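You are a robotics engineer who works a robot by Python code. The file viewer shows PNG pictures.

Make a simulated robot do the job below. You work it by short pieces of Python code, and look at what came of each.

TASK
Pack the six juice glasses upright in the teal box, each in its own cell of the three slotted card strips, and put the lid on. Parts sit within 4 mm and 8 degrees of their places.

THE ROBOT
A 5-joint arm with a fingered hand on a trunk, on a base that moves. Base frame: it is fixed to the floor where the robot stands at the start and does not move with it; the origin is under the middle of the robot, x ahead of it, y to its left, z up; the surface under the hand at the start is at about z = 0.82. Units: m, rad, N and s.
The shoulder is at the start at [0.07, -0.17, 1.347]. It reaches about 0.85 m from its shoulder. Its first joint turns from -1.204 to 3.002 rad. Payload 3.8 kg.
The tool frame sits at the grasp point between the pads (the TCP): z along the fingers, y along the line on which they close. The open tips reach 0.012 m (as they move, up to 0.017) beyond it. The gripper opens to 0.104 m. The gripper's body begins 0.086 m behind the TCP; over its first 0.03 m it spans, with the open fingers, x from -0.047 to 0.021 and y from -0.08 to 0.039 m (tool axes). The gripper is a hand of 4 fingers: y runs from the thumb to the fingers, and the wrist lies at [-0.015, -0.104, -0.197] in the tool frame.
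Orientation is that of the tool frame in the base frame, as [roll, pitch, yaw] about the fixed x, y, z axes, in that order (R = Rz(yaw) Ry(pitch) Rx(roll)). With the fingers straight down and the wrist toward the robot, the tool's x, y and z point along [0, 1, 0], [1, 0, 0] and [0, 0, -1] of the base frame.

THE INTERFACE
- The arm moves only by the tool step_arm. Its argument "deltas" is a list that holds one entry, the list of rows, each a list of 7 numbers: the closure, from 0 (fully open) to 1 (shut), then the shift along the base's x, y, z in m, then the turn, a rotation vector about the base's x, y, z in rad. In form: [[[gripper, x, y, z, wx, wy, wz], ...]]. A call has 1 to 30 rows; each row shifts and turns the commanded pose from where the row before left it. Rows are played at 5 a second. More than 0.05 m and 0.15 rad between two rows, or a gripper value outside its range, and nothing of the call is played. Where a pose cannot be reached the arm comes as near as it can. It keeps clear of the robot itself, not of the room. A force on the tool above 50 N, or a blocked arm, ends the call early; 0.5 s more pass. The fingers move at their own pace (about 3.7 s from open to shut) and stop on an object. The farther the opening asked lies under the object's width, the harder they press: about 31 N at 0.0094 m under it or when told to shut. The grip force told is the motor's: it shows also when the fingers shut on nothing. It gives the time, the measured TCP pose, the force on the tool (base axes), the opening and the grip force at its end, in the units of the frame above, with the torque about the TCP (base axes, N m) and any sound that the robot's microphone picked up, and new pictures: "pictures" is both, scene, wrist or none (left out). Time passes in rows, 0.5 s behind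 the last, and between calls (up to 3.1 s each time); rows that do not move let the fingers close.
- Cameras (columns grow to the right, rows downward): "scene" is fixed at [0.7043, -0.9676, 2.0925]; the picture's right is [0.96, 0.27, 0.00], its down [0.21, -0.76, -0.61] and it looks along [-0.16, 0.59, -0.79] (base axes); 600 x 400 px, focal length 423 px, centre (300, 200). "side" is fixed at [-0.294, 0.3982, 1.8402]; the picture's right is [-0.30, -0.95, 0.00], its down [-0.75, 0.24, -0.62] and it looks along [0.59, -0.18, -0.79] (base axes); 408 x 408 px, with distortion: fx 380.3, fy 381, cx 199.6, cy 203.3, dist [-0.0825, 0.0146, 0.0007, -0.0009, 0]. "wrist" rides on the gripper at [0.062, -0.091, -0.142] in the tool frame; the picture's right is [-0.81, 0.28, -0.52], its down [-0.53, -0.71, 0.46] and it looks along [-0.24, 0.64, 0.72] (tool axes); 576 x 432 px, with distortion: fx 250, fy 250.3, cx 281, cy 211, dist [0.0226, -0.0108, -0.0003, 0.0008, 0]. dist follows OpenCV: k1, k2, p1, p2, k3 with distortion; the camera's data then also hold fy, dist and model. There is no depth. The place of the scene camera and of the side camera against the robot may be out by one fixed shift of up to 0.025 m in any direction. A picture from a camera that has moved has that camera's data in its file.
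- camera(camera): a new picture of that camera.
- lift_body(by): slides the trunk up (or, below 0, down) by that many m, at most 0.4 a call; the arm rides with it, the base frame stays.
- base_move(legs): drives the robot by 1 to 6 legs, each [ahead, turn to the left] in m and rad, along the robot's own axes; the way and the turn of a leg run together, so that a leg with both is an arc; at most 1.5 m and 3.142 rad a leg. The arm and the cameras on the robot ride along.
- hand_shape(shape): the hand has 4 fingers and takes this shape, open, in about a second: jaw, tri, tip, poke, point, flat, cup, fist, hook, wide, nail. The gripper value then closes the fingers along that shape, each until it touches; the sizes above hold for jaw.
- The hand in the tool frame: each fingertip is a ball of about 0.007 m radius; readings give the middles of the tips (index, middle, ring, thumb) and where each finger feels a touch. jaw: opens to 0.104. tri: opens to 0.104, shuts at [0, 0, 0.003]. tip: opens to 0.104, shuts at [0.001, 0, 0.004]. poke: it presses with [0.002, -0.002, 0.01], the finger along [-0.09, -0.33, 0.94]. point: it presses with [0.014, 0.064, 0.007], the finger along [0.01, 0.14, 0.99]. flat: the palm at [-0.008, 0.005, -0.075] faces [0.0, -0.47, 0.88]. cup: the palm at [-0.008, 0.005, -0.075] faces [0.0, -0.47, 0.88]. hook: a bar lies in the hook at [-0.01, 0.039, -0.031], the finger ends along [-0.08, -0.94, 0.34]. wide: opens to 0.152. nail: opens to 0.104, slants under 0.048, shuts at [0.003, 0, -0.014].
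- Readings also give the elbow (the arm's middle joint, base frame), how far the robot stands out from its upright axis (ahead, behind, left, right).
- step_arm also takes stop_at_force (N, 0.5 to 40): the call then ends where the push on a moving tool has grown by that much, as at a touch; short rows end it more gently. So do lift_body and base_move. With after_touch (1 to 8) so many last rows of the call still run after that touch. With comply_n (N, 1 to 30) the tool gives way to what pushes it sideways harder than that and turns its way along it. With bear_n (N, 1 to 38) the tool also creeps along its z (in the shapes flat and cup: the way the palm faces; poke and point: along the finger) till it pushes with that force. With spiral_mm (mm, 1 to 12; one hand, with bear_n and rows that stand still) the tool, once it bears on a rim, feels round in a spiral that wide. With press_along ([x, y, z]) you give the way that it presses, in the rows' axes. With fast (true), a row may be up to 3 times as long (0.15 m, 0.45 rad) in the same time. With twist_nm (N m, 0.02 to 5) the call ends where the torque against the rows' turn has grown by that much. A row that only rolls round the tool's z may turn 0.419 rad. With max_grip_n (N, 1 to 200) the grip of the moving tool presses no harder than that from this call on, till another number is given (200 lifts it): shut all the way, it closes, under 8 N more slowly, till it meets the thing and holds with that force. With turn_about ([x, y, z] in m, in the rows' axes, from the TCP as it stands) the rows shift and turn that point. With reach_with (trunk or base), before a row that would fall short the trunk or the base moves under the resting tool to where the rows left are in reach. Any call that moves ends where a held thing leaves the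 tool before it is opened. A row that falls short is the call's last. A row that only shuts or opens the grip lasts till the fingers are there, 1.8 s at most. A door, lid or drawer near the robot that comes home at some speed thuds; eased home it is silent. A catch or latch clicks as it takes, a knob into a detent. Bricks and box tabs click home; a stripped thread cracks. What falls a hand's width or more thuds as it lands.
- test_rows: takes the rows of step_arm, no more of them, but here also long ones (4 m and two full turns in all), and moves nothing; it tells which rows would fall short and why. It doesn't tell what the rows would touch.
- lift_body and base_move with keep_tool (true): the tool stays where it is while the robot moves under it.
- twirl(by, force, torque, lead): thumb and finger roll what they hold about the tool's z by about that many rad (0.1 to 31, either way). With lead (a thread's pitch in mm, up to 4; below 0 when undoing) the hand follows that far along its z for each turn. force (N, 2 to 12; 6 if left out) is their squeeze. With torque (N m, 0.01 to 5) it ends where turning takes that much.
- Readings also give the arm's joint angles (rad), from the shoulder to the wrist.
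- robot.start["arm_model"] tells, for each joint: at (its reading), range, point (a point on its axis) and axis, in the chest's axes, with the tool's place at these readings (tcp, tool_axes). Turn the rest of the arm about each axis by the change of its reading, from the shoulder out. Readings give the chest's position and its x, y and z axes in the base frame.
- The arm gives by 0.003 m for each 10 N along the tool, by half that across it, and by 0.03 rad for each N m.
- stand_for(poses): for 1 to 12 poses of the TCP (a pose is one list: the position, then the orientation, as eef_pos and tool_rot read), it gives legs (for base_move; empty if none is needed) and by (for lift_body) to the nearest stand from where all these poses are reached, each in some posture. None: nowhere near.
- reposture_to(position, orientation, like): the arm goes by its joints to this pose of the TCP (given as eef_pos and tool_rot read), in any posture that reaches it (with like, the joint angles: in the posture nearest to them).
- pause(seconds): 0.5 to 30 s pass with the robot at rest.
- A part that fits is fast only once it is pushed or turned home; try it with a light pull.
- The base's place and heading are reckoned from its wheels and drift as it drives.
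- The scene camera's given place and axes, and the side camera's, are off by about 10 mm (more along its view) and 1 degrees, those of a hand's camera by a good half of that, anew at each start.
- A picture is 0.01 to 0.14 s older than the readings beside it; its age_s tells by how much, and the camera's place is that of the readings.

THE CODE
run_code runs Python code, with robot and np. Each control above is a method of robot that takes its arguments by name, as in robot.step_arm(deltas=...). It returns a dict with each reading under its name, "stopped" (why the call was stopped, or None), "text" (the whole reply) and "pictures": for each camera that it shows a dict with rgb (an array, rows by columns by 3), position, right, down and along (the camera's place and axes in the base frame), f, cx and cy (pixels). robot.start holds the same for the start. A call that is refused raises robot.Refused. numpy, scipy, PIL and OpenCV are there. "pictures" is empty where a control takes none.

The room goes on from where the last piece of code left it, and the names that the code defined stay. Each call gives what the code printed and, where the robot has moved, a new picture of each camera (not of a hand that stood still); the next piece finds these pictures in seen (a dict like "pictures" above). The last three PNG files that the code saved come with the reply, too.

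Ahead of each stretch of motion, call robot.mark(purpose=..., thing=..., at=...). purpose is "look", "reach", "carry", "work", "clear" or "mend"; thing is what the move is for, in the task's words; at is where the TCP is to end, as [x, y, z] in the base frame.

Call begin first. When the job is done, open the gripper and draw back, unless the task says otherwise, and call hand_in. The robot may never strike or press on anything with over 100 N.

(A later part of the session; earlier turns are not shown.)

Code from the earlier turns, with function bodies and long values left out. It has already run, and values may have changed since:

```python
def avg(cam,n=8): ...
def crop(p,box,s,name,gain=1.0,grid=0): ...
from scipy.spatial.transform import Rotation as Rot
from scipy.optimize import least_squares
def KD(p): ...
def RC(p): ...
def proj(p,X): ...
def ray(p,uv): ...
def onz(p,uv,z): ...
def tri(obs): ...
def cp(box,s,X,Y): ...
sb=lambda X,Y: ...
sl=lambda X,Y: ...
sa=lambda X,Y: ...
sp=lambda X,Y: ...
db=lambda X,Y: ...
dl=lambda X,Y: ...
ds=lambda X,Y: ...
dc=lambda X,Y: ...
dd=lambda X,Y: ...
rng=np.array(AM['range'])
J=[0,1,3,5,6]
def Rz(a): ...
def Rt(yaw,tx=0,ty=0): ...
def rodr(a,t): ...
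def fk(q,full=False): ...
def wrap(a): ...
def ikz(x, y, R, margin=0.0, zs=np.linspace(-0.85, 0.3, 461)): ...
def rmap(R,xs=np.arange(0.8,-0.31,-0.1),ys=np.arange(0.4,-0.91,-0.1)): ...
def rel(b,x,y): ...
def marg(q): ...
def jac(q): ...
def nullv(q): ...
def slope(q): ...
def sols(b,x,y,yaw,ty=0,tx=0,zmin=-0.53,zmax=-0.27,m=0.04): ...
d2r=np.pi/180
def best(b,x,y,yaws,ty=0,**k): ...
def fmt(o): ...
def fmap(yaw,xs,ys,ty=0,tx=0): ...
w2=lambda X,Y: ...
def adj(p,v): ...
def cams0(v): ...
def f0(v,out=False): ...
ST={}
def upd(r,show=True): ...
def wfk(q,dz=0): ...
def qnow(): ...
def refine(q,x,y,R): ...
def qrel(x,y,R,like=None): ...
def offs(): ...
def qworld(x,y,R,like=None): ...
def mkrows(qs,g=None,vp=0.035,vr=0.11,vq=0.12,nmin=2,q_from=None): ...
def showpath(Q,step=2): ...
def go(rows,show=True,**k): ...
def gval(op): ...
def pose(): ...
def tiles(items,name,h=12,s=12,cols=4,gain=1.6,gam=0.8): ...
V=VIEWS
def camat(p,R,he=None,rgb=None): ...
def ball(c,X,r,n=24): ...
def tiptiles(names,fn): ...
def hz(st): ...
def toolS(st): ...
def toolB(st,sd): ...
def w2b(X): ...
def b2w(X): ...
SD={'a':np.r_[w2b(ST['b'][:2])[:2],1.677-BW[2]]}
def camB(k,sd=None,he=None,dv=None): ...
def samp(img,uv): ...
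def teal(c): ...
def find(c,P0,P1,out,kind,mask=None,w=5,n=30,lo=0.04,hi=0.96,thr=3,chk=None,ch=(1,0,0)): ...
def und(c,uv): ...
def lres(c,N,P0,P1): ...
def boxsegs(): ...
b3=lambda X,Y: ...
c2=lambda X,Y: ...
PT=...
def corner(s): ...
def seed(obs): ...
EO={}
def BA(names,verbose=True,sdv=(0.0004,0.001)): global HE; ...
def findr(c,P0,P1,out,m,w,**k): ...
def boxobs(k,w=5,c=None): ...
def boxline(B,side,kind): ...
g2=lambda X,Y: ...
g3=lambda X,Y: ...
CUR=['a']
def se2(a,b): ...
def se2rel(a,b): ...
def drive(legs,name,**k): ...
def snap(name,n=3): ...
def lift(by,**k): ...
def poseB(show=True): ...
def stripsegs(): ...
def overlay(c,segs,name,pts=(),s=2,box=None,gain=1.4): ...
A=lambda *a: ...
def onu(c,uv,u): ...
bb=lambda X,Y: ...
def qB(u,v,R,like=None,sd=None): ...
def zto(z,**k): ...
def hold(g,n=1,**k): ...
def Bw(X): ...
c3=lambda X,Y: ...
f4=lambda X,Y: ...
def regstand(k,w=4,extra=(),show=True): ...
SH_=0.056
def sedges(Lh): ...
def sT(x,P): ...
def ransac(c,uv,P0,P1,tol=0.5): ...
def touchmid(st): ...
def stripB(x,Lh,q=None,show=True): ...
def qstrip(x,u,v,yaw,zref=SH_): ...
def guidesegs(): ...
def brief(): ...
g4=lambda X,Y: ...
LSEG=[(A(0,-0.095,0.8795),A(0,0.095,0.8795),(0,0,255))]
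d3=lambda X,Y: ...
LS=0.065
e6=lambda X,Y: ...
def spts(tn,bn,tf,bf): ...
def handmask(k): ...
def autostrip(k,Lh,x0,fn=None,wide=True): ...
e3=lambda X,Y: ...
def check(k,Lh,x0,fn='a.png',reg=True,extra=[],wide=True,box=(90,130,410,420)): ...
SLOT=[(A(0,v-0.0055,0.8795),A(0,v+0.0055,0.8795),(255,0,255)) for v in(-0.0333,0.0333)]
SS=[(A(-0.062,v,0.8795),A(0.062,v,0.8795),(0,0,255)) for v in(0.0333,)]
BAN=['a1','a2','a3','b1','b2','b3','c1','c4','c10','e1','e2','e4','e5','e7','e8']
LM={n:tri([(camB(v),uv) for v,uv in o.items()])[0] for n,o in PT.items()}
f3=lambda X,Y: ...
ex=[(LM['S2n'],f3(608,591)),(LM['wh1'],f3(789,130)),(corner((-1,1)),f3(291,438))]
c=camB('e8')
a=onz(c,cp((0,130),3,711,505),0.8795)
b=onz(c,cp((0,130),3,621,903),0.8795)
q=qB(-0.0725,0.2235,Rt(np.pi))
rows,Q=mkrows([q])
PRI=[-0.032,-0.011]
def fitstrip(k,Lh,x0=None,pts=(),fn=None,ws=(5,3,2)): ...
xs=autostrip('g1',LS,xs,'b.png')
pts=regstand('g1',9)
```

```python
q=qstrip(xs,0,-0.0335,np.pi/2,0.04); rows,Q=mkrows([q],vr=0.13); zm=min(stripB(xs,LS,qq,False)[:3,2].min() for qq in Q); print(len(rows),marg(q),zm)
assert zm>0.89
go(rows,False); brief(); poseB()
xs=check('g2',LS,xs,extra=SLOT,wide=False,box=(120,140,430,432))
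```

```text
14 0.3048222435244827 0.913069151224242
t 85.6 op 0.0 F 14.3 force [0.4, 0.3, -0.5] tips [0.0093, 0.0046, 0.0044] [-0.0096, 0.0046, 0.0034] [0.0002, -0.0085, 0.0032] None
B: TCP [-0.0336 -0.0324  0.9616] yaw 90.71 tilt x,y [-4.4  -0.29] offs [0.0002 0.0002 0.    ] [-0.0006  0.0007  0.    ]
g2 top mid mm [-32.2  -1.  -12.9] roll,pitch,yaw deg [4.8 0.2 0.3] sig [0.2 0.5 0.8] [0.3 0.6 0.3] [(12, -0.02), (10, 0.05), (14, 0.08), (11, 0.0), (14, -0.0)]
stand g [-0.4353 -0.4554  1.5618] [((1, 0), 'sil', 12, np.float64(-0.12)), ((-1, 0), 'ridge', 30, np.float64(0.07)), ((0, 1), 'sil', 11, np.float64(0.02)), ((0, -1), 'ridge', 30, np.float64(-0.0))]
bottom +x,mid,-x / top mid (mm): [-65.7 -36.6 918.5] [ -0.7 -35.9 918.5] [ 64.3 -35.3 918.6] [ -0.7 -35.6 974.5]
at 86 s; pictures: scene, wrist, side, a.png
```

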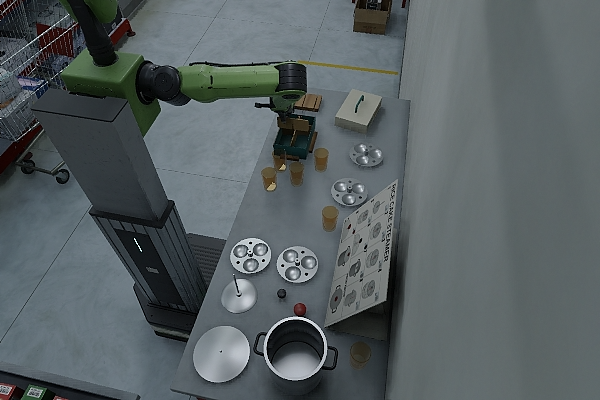

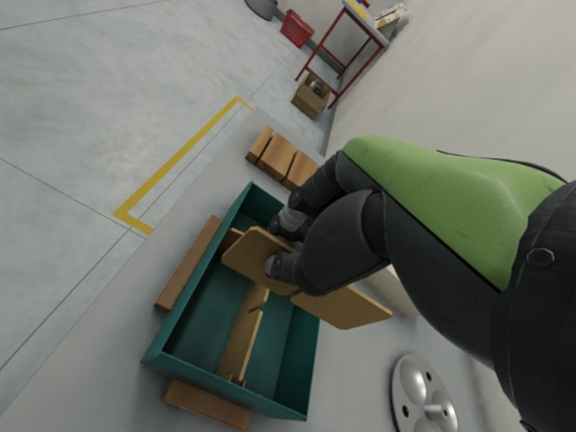

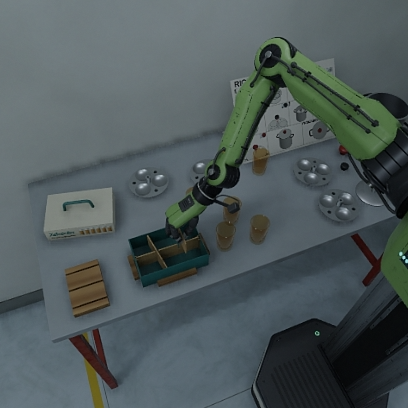

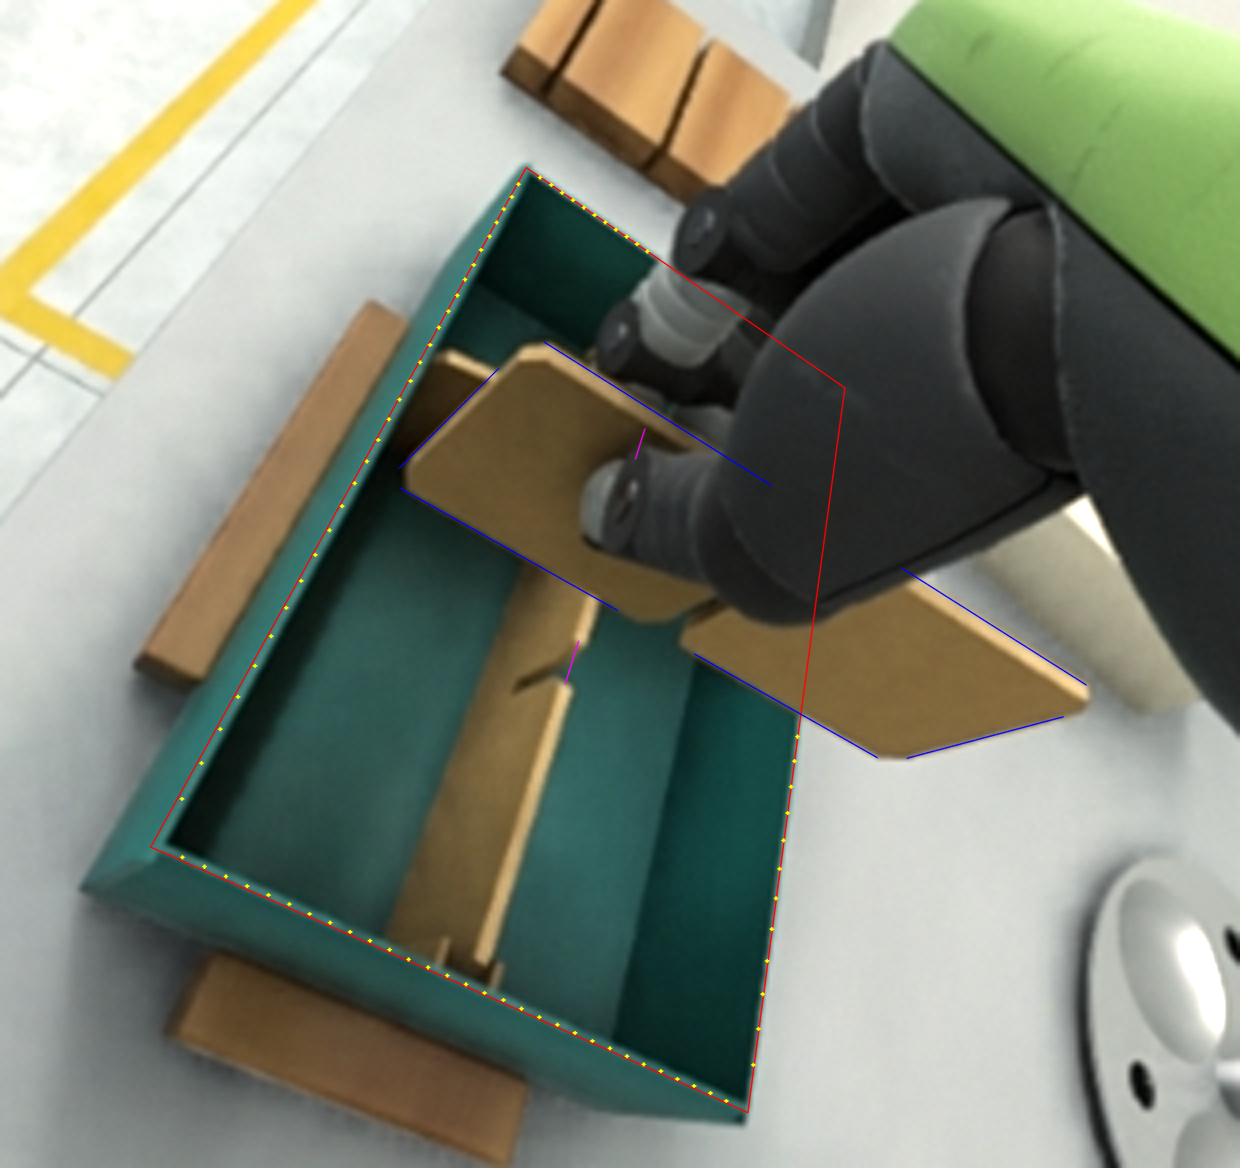

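```python
xs=V['g1']['strip']; P=stripB(xs,LS)
lift(0.889-P[1,2]); lift(-0.069,stop_at_force=4); poseB(); stripB(xs,LS); snap('g3')
SS=[(A(-0.062,v,0.8795),A(0.062,v,0.8795),(0,0,255)) for v in(0.0333,-0.0333)]
overlay(camB('g3'),boxsegs()+SS,'a.png',s=4,box=(110,110,430,420),gain=1.7)
```

```text
bottom +x,mid,-x / top mid (mm): [-64.  -34.5 917.1] [  1.  -34.6 917.1] [ 66.  -34.7 917.1] [  1.  -34.7 973.1]
clock: 86.6 | eef_pos: [0.2665, 0.2743, 0.934] | tool_rot: [3.067, 0.004, -3.03] | force: [1.2, 1.0, 0.1] | wrist_torque: [0.02, 0.0, -0.03] | opening: 0.0 | finger_force: 13.5 | fingertips: [[0.0093, 0.0046, 0.0044], [-0.0096, 0.0046, 0.0034], [-0.0247, -0.0041, -0.0656], [0.0002, -0.0085, 0.0032]] | touch: [[0.0084, 0.0003, 0.0037], [-0.0089, 0.0001, 0.0027], -, [0.0005, -0.0027, 0.0036]] | joint angles: [-0.846, 1.772, 0.0, 1.991, 0.0, -0.407, 1.747] | trunk travel left (down, up): [-0.767, 0.173] | robot x, y, heading: [-0.0942, -0.1849, 1.652]
clock: 91.4 | eef_pos: [0.2662, 0.2758, 0.8668] | tool_rot: [3.066, 0.004, -3.029] | force: [0.3, -0.9, 2.7] | wrist_torque: [0.0, 0.04, 0.01] | opening: 0.0 | finger_force: 13.8 | fingertips: [[0.0092, 0.0039, 0.0039], [-0.0096, 0.0046, 0.0034], [-0.0247, -0.0041, -0.0656], [0.0002, -0.0085, 0.0032]] | touch: [[0.0091, 0.0007, 0.0044], [-0.0097, -0.0002, 0.0028], -, [0.0001, -0.0038, 0.0031]] | joint angles: [-0.846, 1.773, 0.0, 1.993, 0.0, -0.408, 1.751] | trunk travel left (down, up): [-0.7, 0.24] | robot x, y, heading: [-0.0942, -0.1849, 1.652] | stopped: the force on the tool changed by as much as was asked; the commanded pose is now the measured one
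B: TCP [-0.0341 -0.0334  0.8674] yaw 90.97 tilt x,y [-4.38 -0.25] offs [0.0001 0.0009 0.0004] [-0.0011  0.      0.001 ]
bottom +x,mid,-x / top mid (mm): [-65.2 -33.9 823. ] [ -0.2 -33.9 822.9] [ 64.8 -33.9 822.8] [ -0.1 -34.  878.9]
at 91 s; pictures: scene, wrist, side, a.png
```

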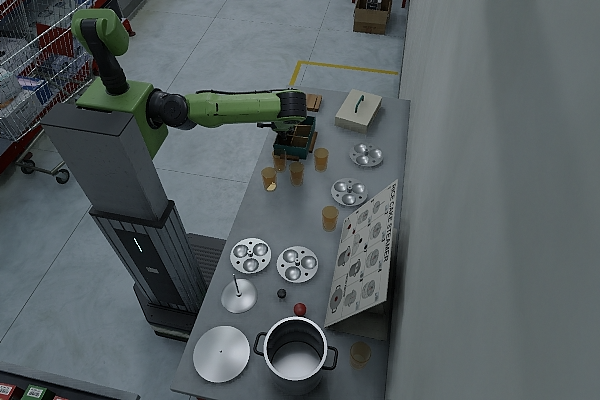

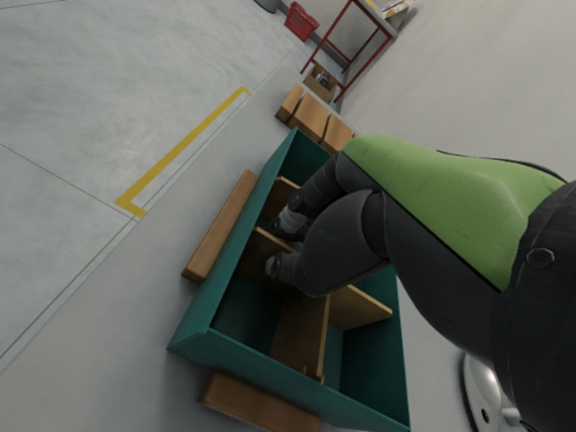

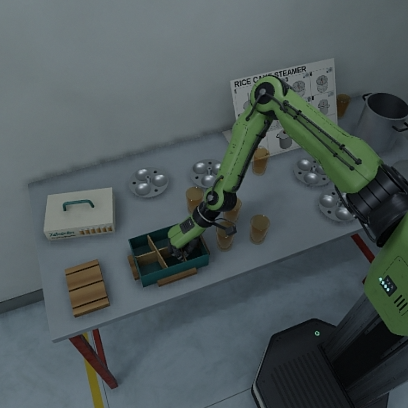

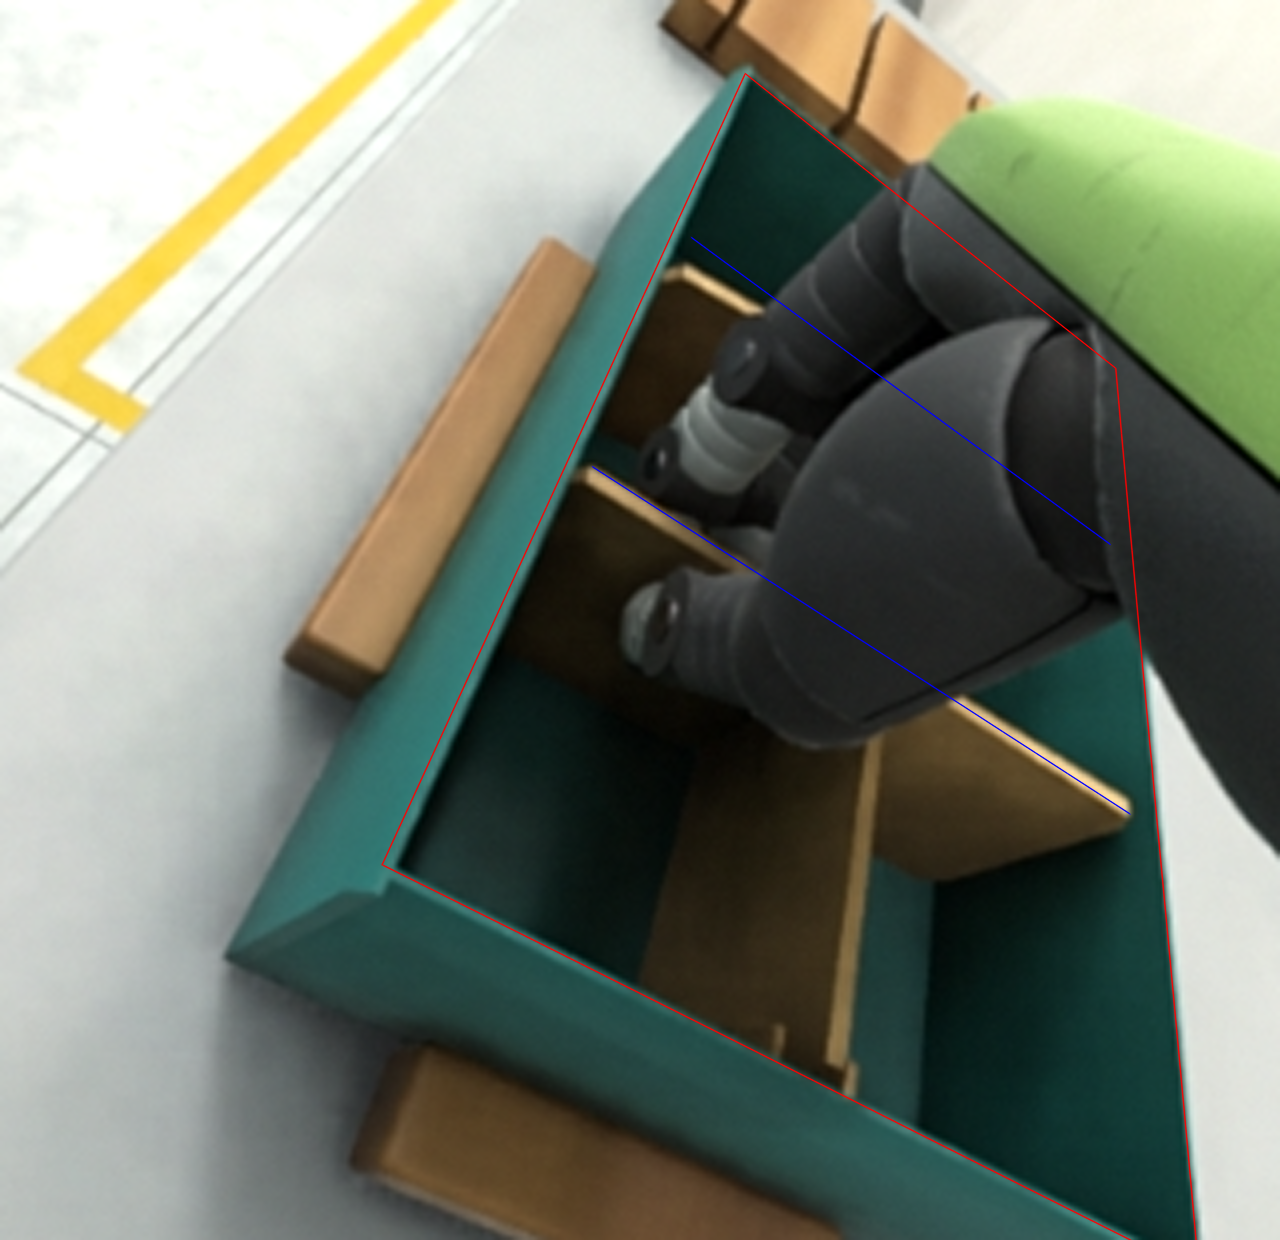

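```python
robot.mark(purpose='clear',thing='second short slotted card strip',at=Bw([-0.034,-0.033,0.868]))
hold(gval(0.064),1); poseB(); snap('g4')
overlay(camB('g4'),boxsegs()+SS,'a.png',s=5,box=(200,110,430,380),gain=1.9)
p,R=poseB(False); print(np.array(ST['fingertips'])@R.T+p)
D=avg('side',6); crop(D,(120,200,220,295),10,'b.png',2.0)
```

```text
clock: 93.0 | eef_pos: [0.2656, 0.2758, 0.8653] | tool_rot: [3.066, 0.004, -3.029] | force: [0.7, -0.6, -0.3] | mean force: [0.29, -0.04, 0.92] | wrist_torque: [-0.03, 0.0, -0.01] | opening: 0.0646 | finger_force: 0.1 | fingertips: [[0.0085, 0.039, 0.0039], [-0.0082, 0.0392, 0.0039], [-0.0256, -0.0069, -0.0559], [0.0001, -0.0402, 0.0031]] | joint angles: [-0.846, 1.772, 0.0, 1.993, 0.0, -0.408, 1.749] | joints allow a turn about the tool's z of: [0.0, 0.0] | trunk travel left (down, up): [-0.7, 0.24] | robot x, y, heading: [-0.0942, -0.1849, 1.652]
B: TCP [-0.034  -0.0336  0.8672] yaw 91.02 tilt x,y [-4.38 -0.29] offs [-0.0006  0.0009 -0.0008] [-0.0009  0.0006  0.0001]
[[-0.0432  0.0054  0.8663]
 [-0.0265  0.0059  0.8664]
 [-0.0085 -0.0443  0.9226]
 [-0.0334 -0.0735  0.8611]]
at 93 s; pictures: scene, wrist, side, a.png, b.png
```

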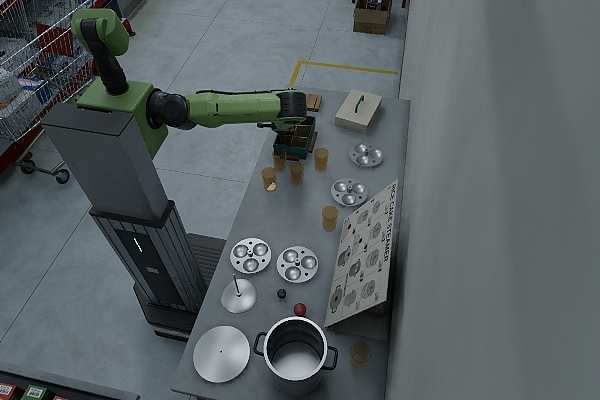

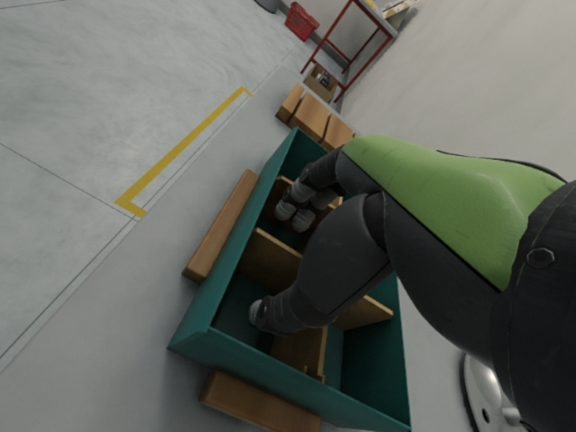

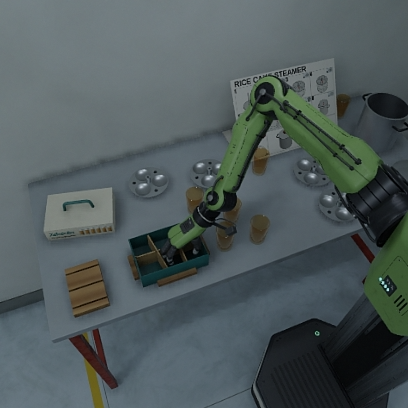

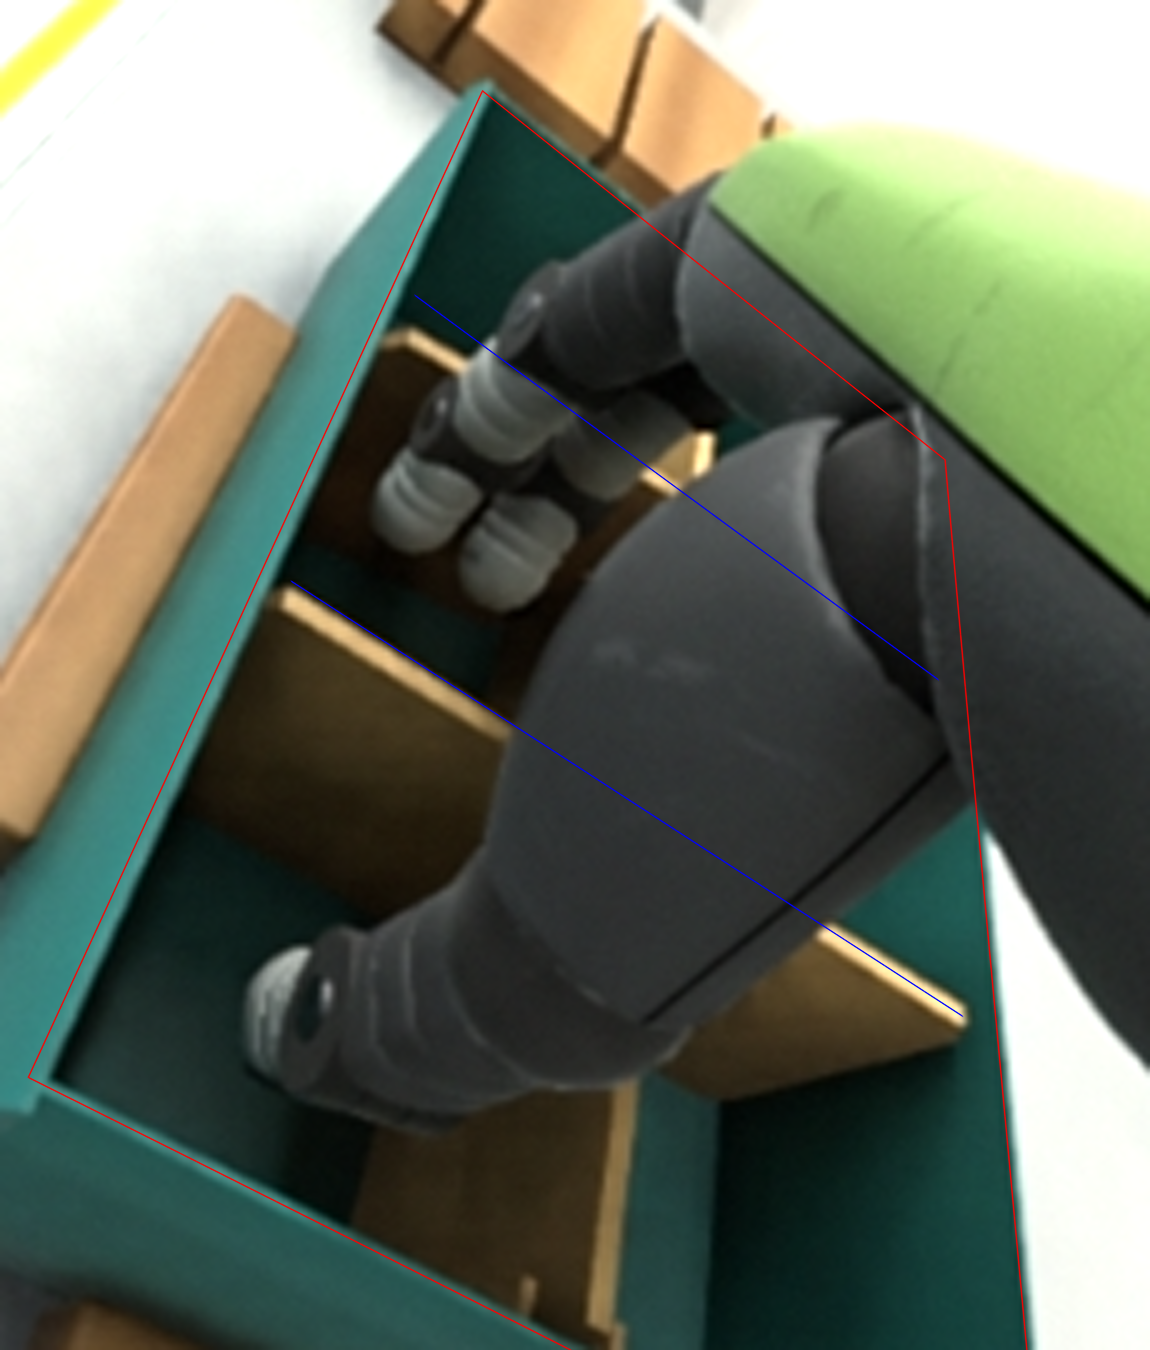

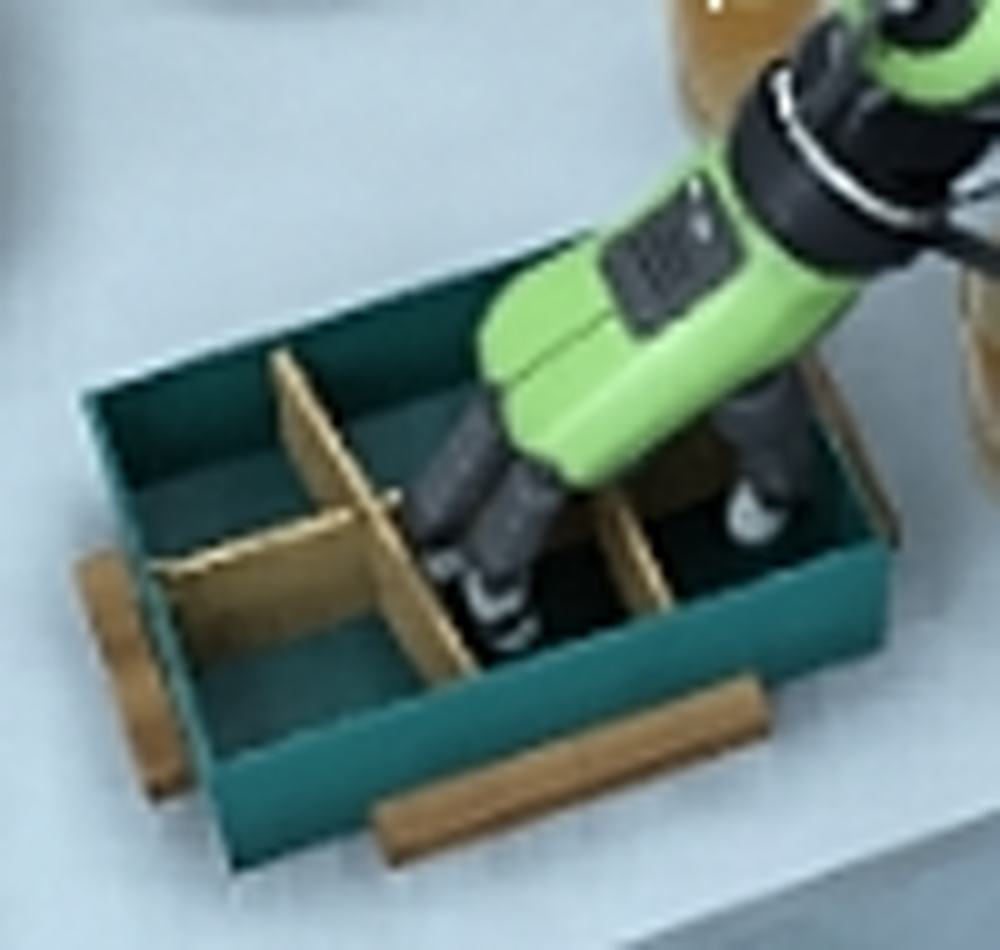

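```python
def qfit(P,R,w=(1,1,1,0.05,0.05,0.2),q=None,h=None,sd=None):
    sd=SD[CUR[0]] if sd is None else sd; q=(ST['q'] if q is None else q).copy(); x,y=rel(sd,P[0],P[1]); Pc=A(x,y,P[2]-(hz(ST) if h is None else h)); Rc=Rz(-sd[2])@R
    def f(v):
        qq=q.copy(); qq[J]=v; p,Rq,_=fk(qq); return np.r_[p-Pc,Rot.from_matrix(Rq@Rc.T).as_rotvec()]*w
    lo,hi=rng[J,0]+0.02,rng[J,1]-0.02
    q[J]=least_squares(f,np.clip(q[J],lo+1e-6,hi-1e-6),bounds=(lo,hi)).x; return q
def endv(k,uv): return onz(camB(k),uv,0.8795)
print(endv('g4',cp((200,110),5,411,337)))
robot.mark(purpose='mend',thing='first short slotted card strip',at=Bw([-0.035,-0.018,0.874]))
p,R=poseB(False); q=qfit(p+[-0.001,0.0155,0.006],R); rows,Q=mkrows([q],vp=0.005); showpath(Q,1)
go(rows); p,R=poseB(); snap('g5'); print(np.array(ST['fingertips'])@R.T+p)
overlay(camB('g5'),boxsegs()+SS,'a.png',s=5,box=(180,120,410,390),gain=1.9)
D=avg('side',6); crop(D,(120,200,220,295),10,'b.png',2.0)
```

```text
[-0.0597  0.0234  0.8795]
[0.266 0.275 0.866] tilt 4.4 yaw 96.5 m 0.31
[0.266 0.277 0.867] tilt 4.1 yaw 96.5 m 0.30
[0.266 0.28  0.869] tilt 3.5 yaw 96.5 m 0.29
[0.265 0.284 0.871] tilt 2.7 yaw 96.5 m 0.28
[0.265 0.288 0.872] tilt 2.1 yaw 96.5 m 0.27
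[0.264 0.29  0.873] tilt 1.8 yaw 96.4 m 0.26
[0.264 0.29  0.873] tilt 1.8 yaw 96.4 m 0.26
clock: 94.3 | eef_pos: [0.2638, 0.2891, 0.8731] | tool_rot: [3.111, 0.002, -3.032] | force: [1.5, 0.7, 0.0] | wrist_torque: [0.0, 0.01, 0.02] | opening: 0.065 | finger_force: 0.0 | fingertips: [[0.0085, 0.039, 0.0039], [-0.0082, 0.0392, 0.0039], [-0.025, -0.007, -0.0551], [0.0001, -0.0402, 0.0031]] | joint angles: [-0.888, 1.913, 0.0, 1.957, 0.0, -0.372, 1.892] | joints allow a turn about the tool's z of: [0.175, -0.175] | trunk travel left (down, up): [-0.7, 0.24] | robot x, y, heading: [-0.0942, -0.1849, 1.652]
B: TCP [-0.034  -0.0194  0.8736] yaw 90.91 tilt x,y [-1.86 -0.17] offs [-0.001   0.0001  0.0008] [-0.0019  0.0005 -0.0011]
[[-0.0432  0.0195  0.8709]
 [-0.0265  0.02    0.871 ]
 [-0.0091 -0.0278  0.9285]
 [-0.0335 -0.0595  0.8692]]
at 94 s; pictures: scene, wrist, side, a.png, b.png
```

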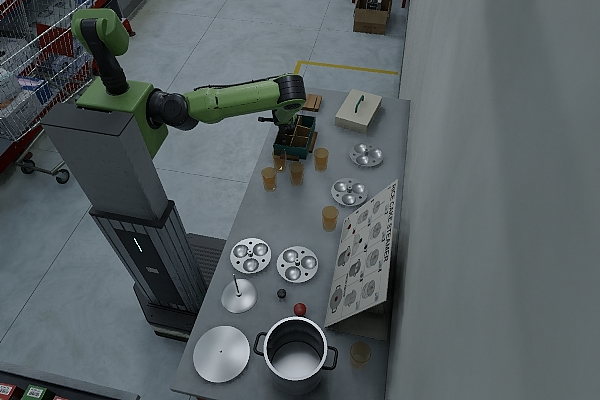

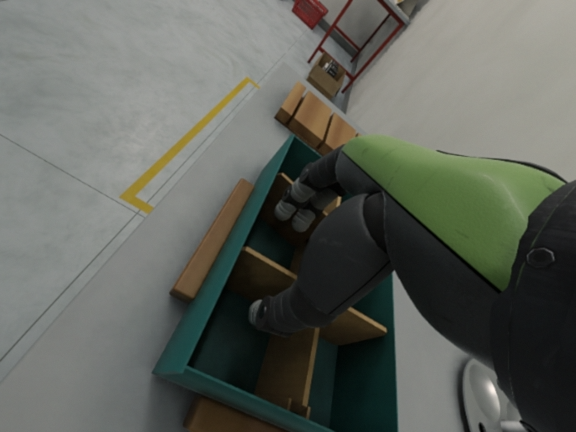

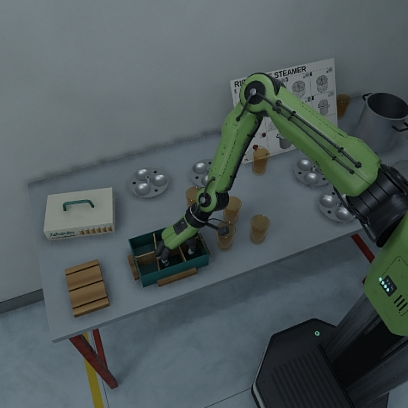

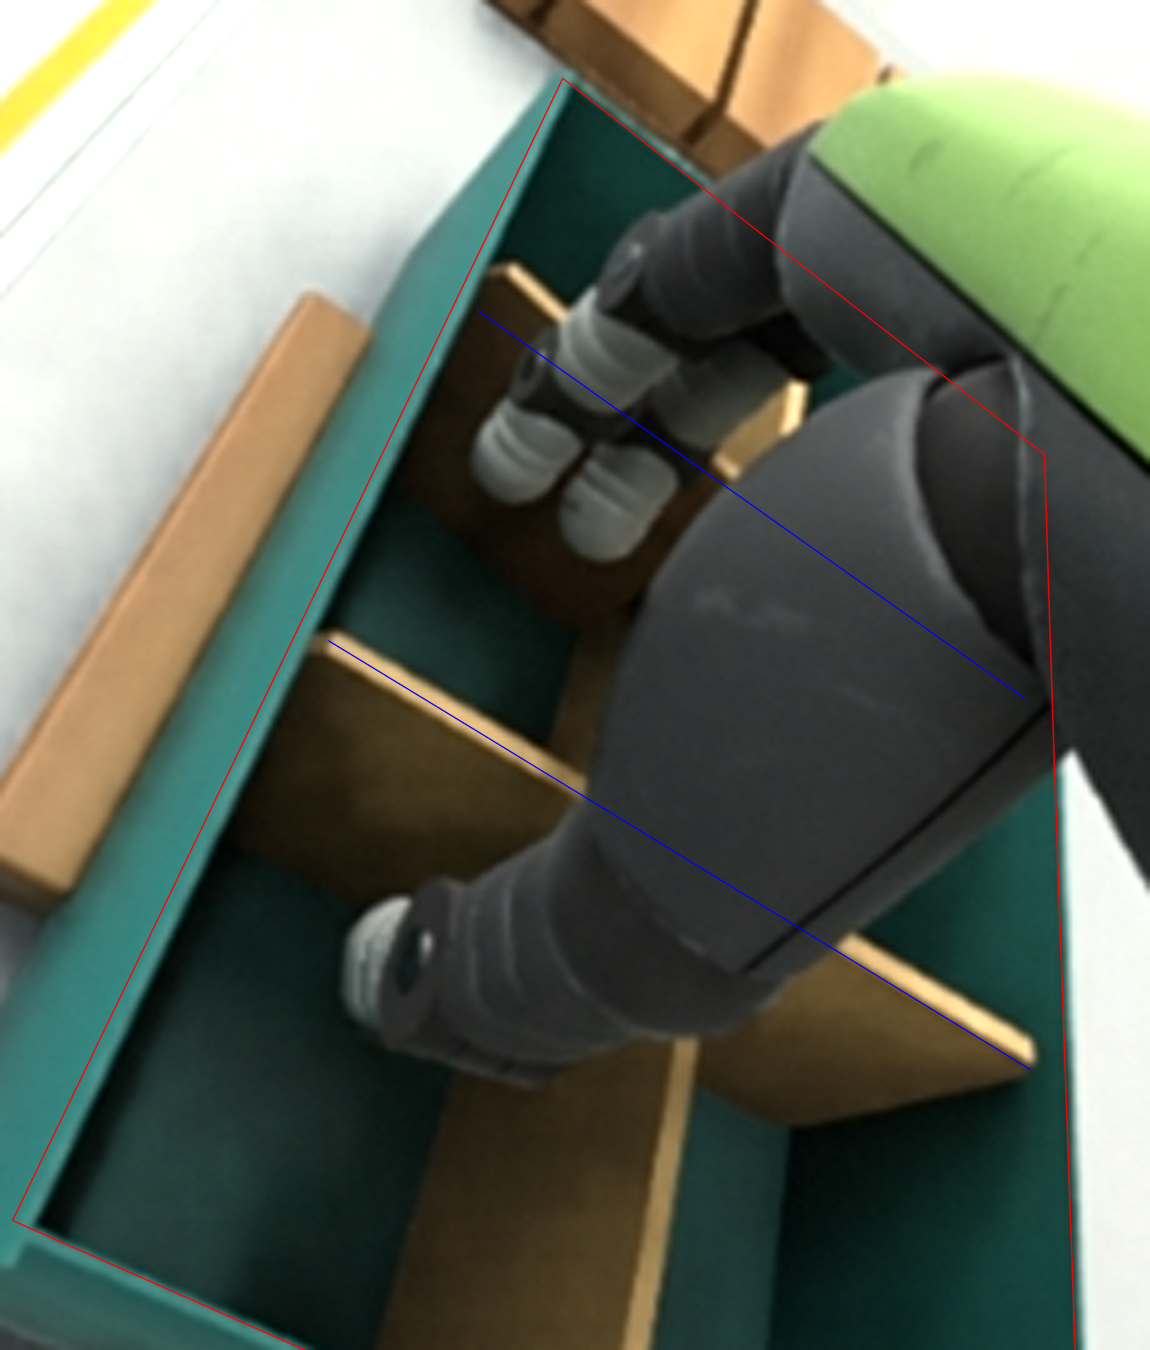

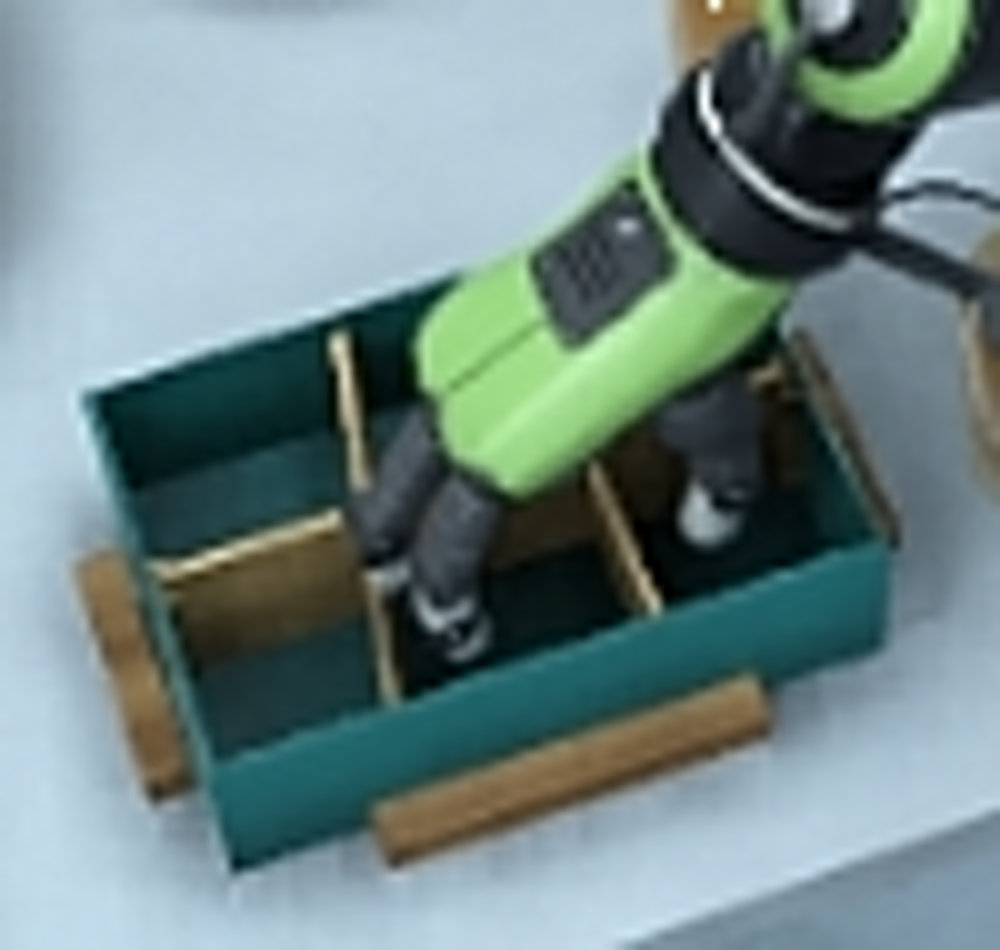

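```python
V['g5']['D']=D; V['g5']['S']=avg('scene',4)
print(endv('g5',cp((180,120),5,508,269)),endv('g5',cp((180,120),5,728,470)),endv('g5',cp((180,120),5,331,640)),endv('g5',cp((180,120),5,1032,1051)))
robot.mark(purpose='mend',thing='first short slotted card strip',at=Bw([-0.036,0.035,0.871]))
lift(0.022,); brief()
q=qB(-0.036,0.0355,Rt(90.5*d2r,-4*d2r)); rows,Q=mkrows([q],gval(0.034),vp=0.02); showpath(Q,1)
assert min(wfk(qq)[0][2] for qq in Q)>0.893
go(rows,False); brief(); poseB(); snap('g6'); pts=regstand('g6'); poseB()
overlay(camB('g6'),boxsegs()+SS,'a.png',pts,s=4,box=(90,140,410,432),gain=1.9)
```

```text
[-0.0603  0.0462  0.8795] [-0.0101  0.0371  0.8795] [-0.0616 -0.033   0.8795] [ 0.0625 -0.0304  0.8795]
clock: 95.1 | eef_pos: [0.2638, 0.2884, 0.8954] | tool_rot: [3.108, 0.001, -3.03] | force: [0.0, -0.3, 1.0] | wrist_torque: [0.02, 0.01, 0.01] | opening: 0.065 | finger_force: 0.0 | fingertips: [[0.0085, 0.039, 0.0039], [-0.0082, 0.0392, 0.0039], [-0.025, -0.007, -0.0551], [0.0001, -0.0402, 0.0031]] | joint angles: [-0.888, 1.911, 0.0, 1.955, 0.0, -0.37, 1.89] | trunk travel left (down, up): [-0.722, 0.218] | robot x, y, heading: [-0.0942, -0.1849, 1.652]
t 95.1 op 0.065 F 0.0 force [0.0, -0.3, 1.0] tips [0.0085, 0.039, 0.0039] [-0.0082, 0.0392, 0.0039] [0.0001, -0.0402, 0.0031] None
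[0.265 0.287 0.896] tilt 1.9 yaw 96.4 m 0.26
[0.264 0.292 0.9  ] tilt 2.1 yaw 96.3 m 0.27
[0.263 0.302 0.907] tilt 2.5 yaw 96.2 m 0.27
[0.262 0.315 0.917] tilt 2.9 yaw 96.2 m 0.28
[0.26  0.327 0.928] tilt 3.4 yaw 96.1 m 0.29
[0.258 0.337 0.936] tilt 3.8 yaw 96.0 m 0.30
[0.257 0.342 0.94 ] tilt 4.0 yaw 95.9 m 0.30
[0.257 0.342 0.94 ] tilt 4.0 yaw 95.9 m 0.30
t 96.6 op 0.034 F 0.1 force [0.8, -0.5, 0.0] tips [0.0093, 0.0243, 0.0039] [-0.0083, 0.0241, 0.0031] [0.0, -0.0252, 0.0037] None
B: TCP [-0.0361  0.0377  0.9411] yaw 90.46 tilt x,y [-3.82  0.26] offs [0.001  0.0003 0.0005] [-0.0008  0.0006 -0.0007]
stand g [-0.437  -0.4544  1.5597] [((1, 0), 'sil', 13, np.float64(0.14)), ((-1, 0), 'ridge', 26, np.float64(-0.09)), ((0, 1), 'sil', 5, np.float64(0.0))]
B: TCP [-0.0367  0.0378  0.9411] yaw 90.34 tilt x,y [-3.82  0.26] offs [0.001  0.0003 0.0005] [-0.0008  0.0006 -0.0007]
at 97 s; pictures: scene, wrist, side, a.png
```

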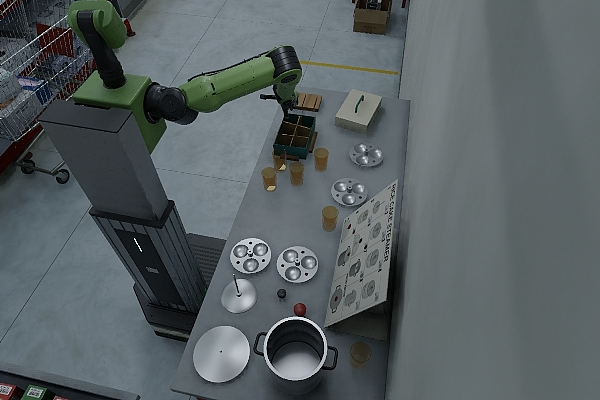

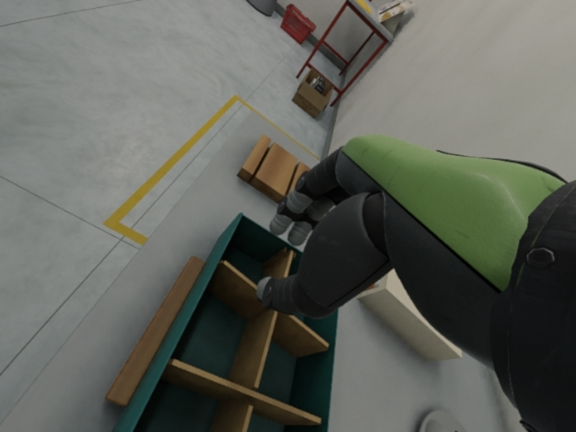

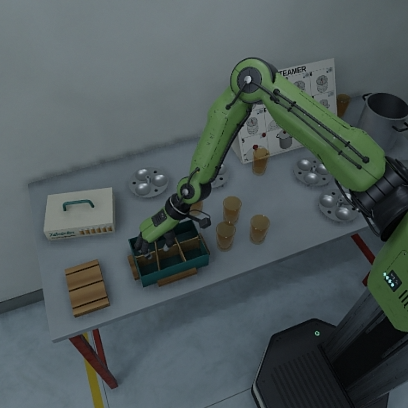

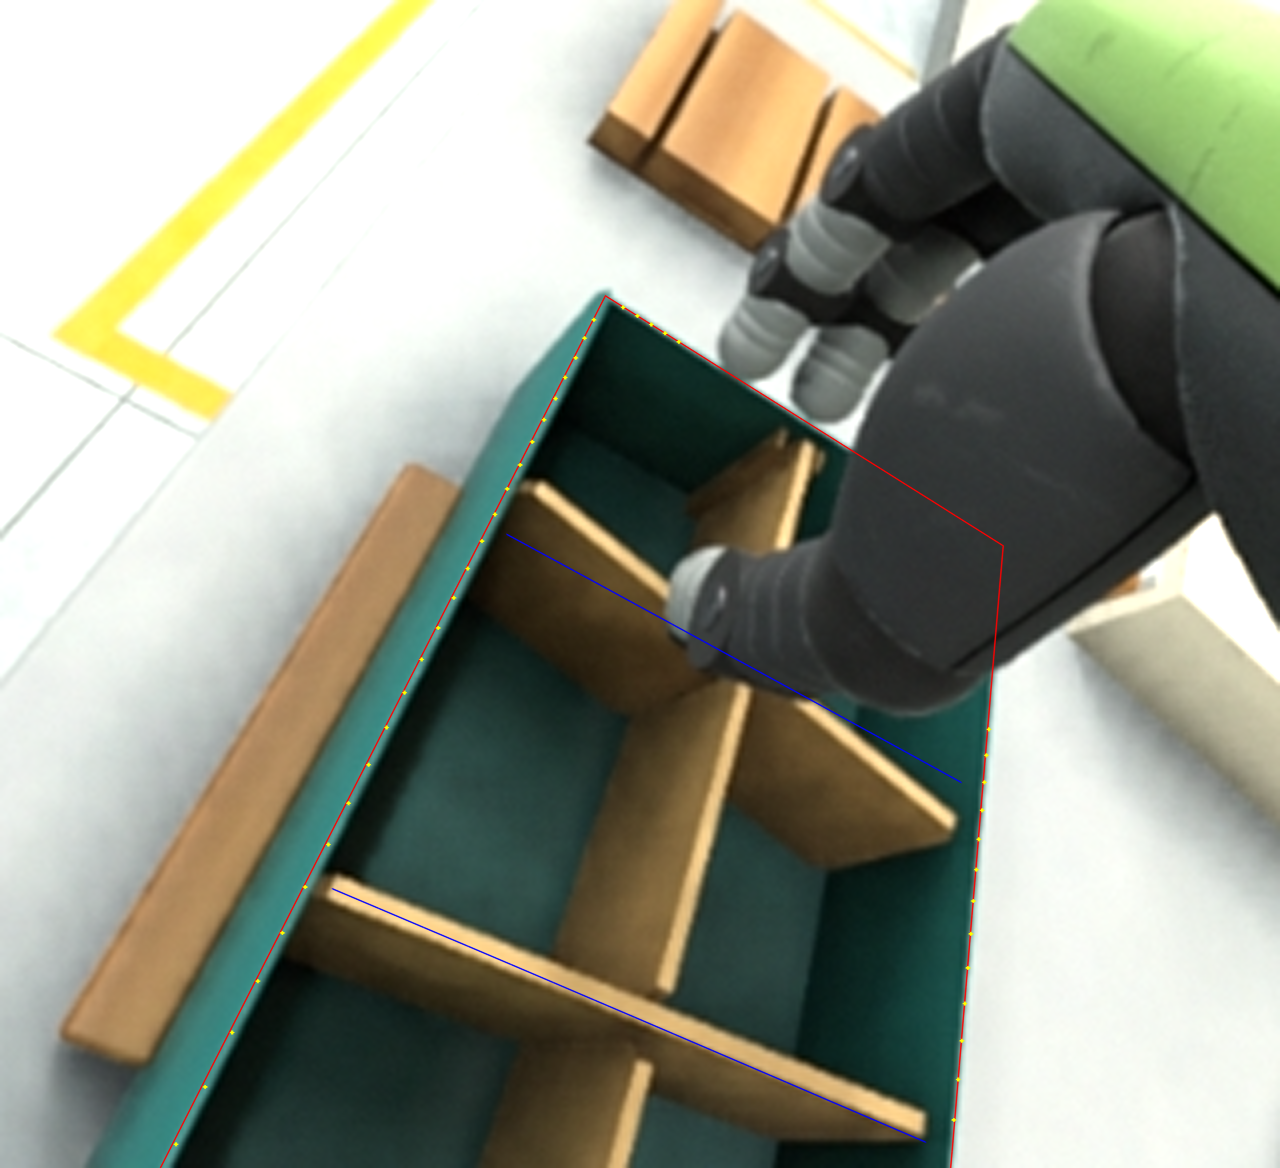

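```python
zto(0.869); poseB()
assert not ST['stopped'] and abs(ST['force'][2])<3
hold(1.0,1,max_grip_n=7); snap('g7')
overlay(camB('g7'),boxsegs()+SS,'a.png',s=4,box=(140,140,430,432),gain=1.9)
```

```text
clock: 98.0 | eef_pos: [0.2577, 0.3457, 0.8693] | tool_rot: [3.078, -0.005, -3.039] | force: [0.0, 0.0, 0.4] | wrist_torque: [-0.02, 0.0, 0.0] | opening: 0.0339 | finger_force: 0.1 | fingertips: [[0.0093, 0.0243, 0.0039], [-0.0083, 0.0241, 0.0031], [-0.025, -0.007, -0.0551], [0.0, -0.0252, 0.0037]] | joint angles: [-0.852, 2.098, 0.0, 1.88, 0.0, -0.291, 2.087] | trunk travel left (down, up): [-0.65, 0.29] | robot x, y, heading: [-0.0942, -0.1849, 1.652]
B: TCP [-0.0369  0.0376  0.8685] yaw 90.41 tilt x,y [-3.67  0.26] offs [ 0.0005 -0.0008  0.0002] [-0.0006  0.0006 -0.002 ]
clock: 100.3 | eef_pos: [0.2565, 0.3456, 0.8677] | tool_rot: [3.078, -0.006, -3.04] | force: [0.8, -0.6, 0.0] | mean force: [-0.02, -0.07, 0.2] | wrist_torque: [0.0, 0.05, -0.02] | opening: 0.0 | finger_force: 6.3 | fingertips: [[0.0097, 0.0045, 0.0051], [-0.0089, 0.0056, 0.0033], [-0.0257, -0.0061, -0.0594], [0.0001, -0.0087, 0.003]] | touch: [[0.0088, 0.0001, 0.0036], [-0.0087, -0.0003, 0.002], -, [0.0, -0.0029, 0.0022]] | joint angles: [-0.853, 2.098, 0.0, 1.881, 0.0, -0.293, 2.089] | joints allow a turn about the tool's z of: [0.0, 0.0] | trunk travel left (down, up): [-0.65, 0.29] | robot x, y, heading: [-0.0942, -0.1849, 1.652]
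at 100 s; pictures: scene, wrist, side, a.png
```

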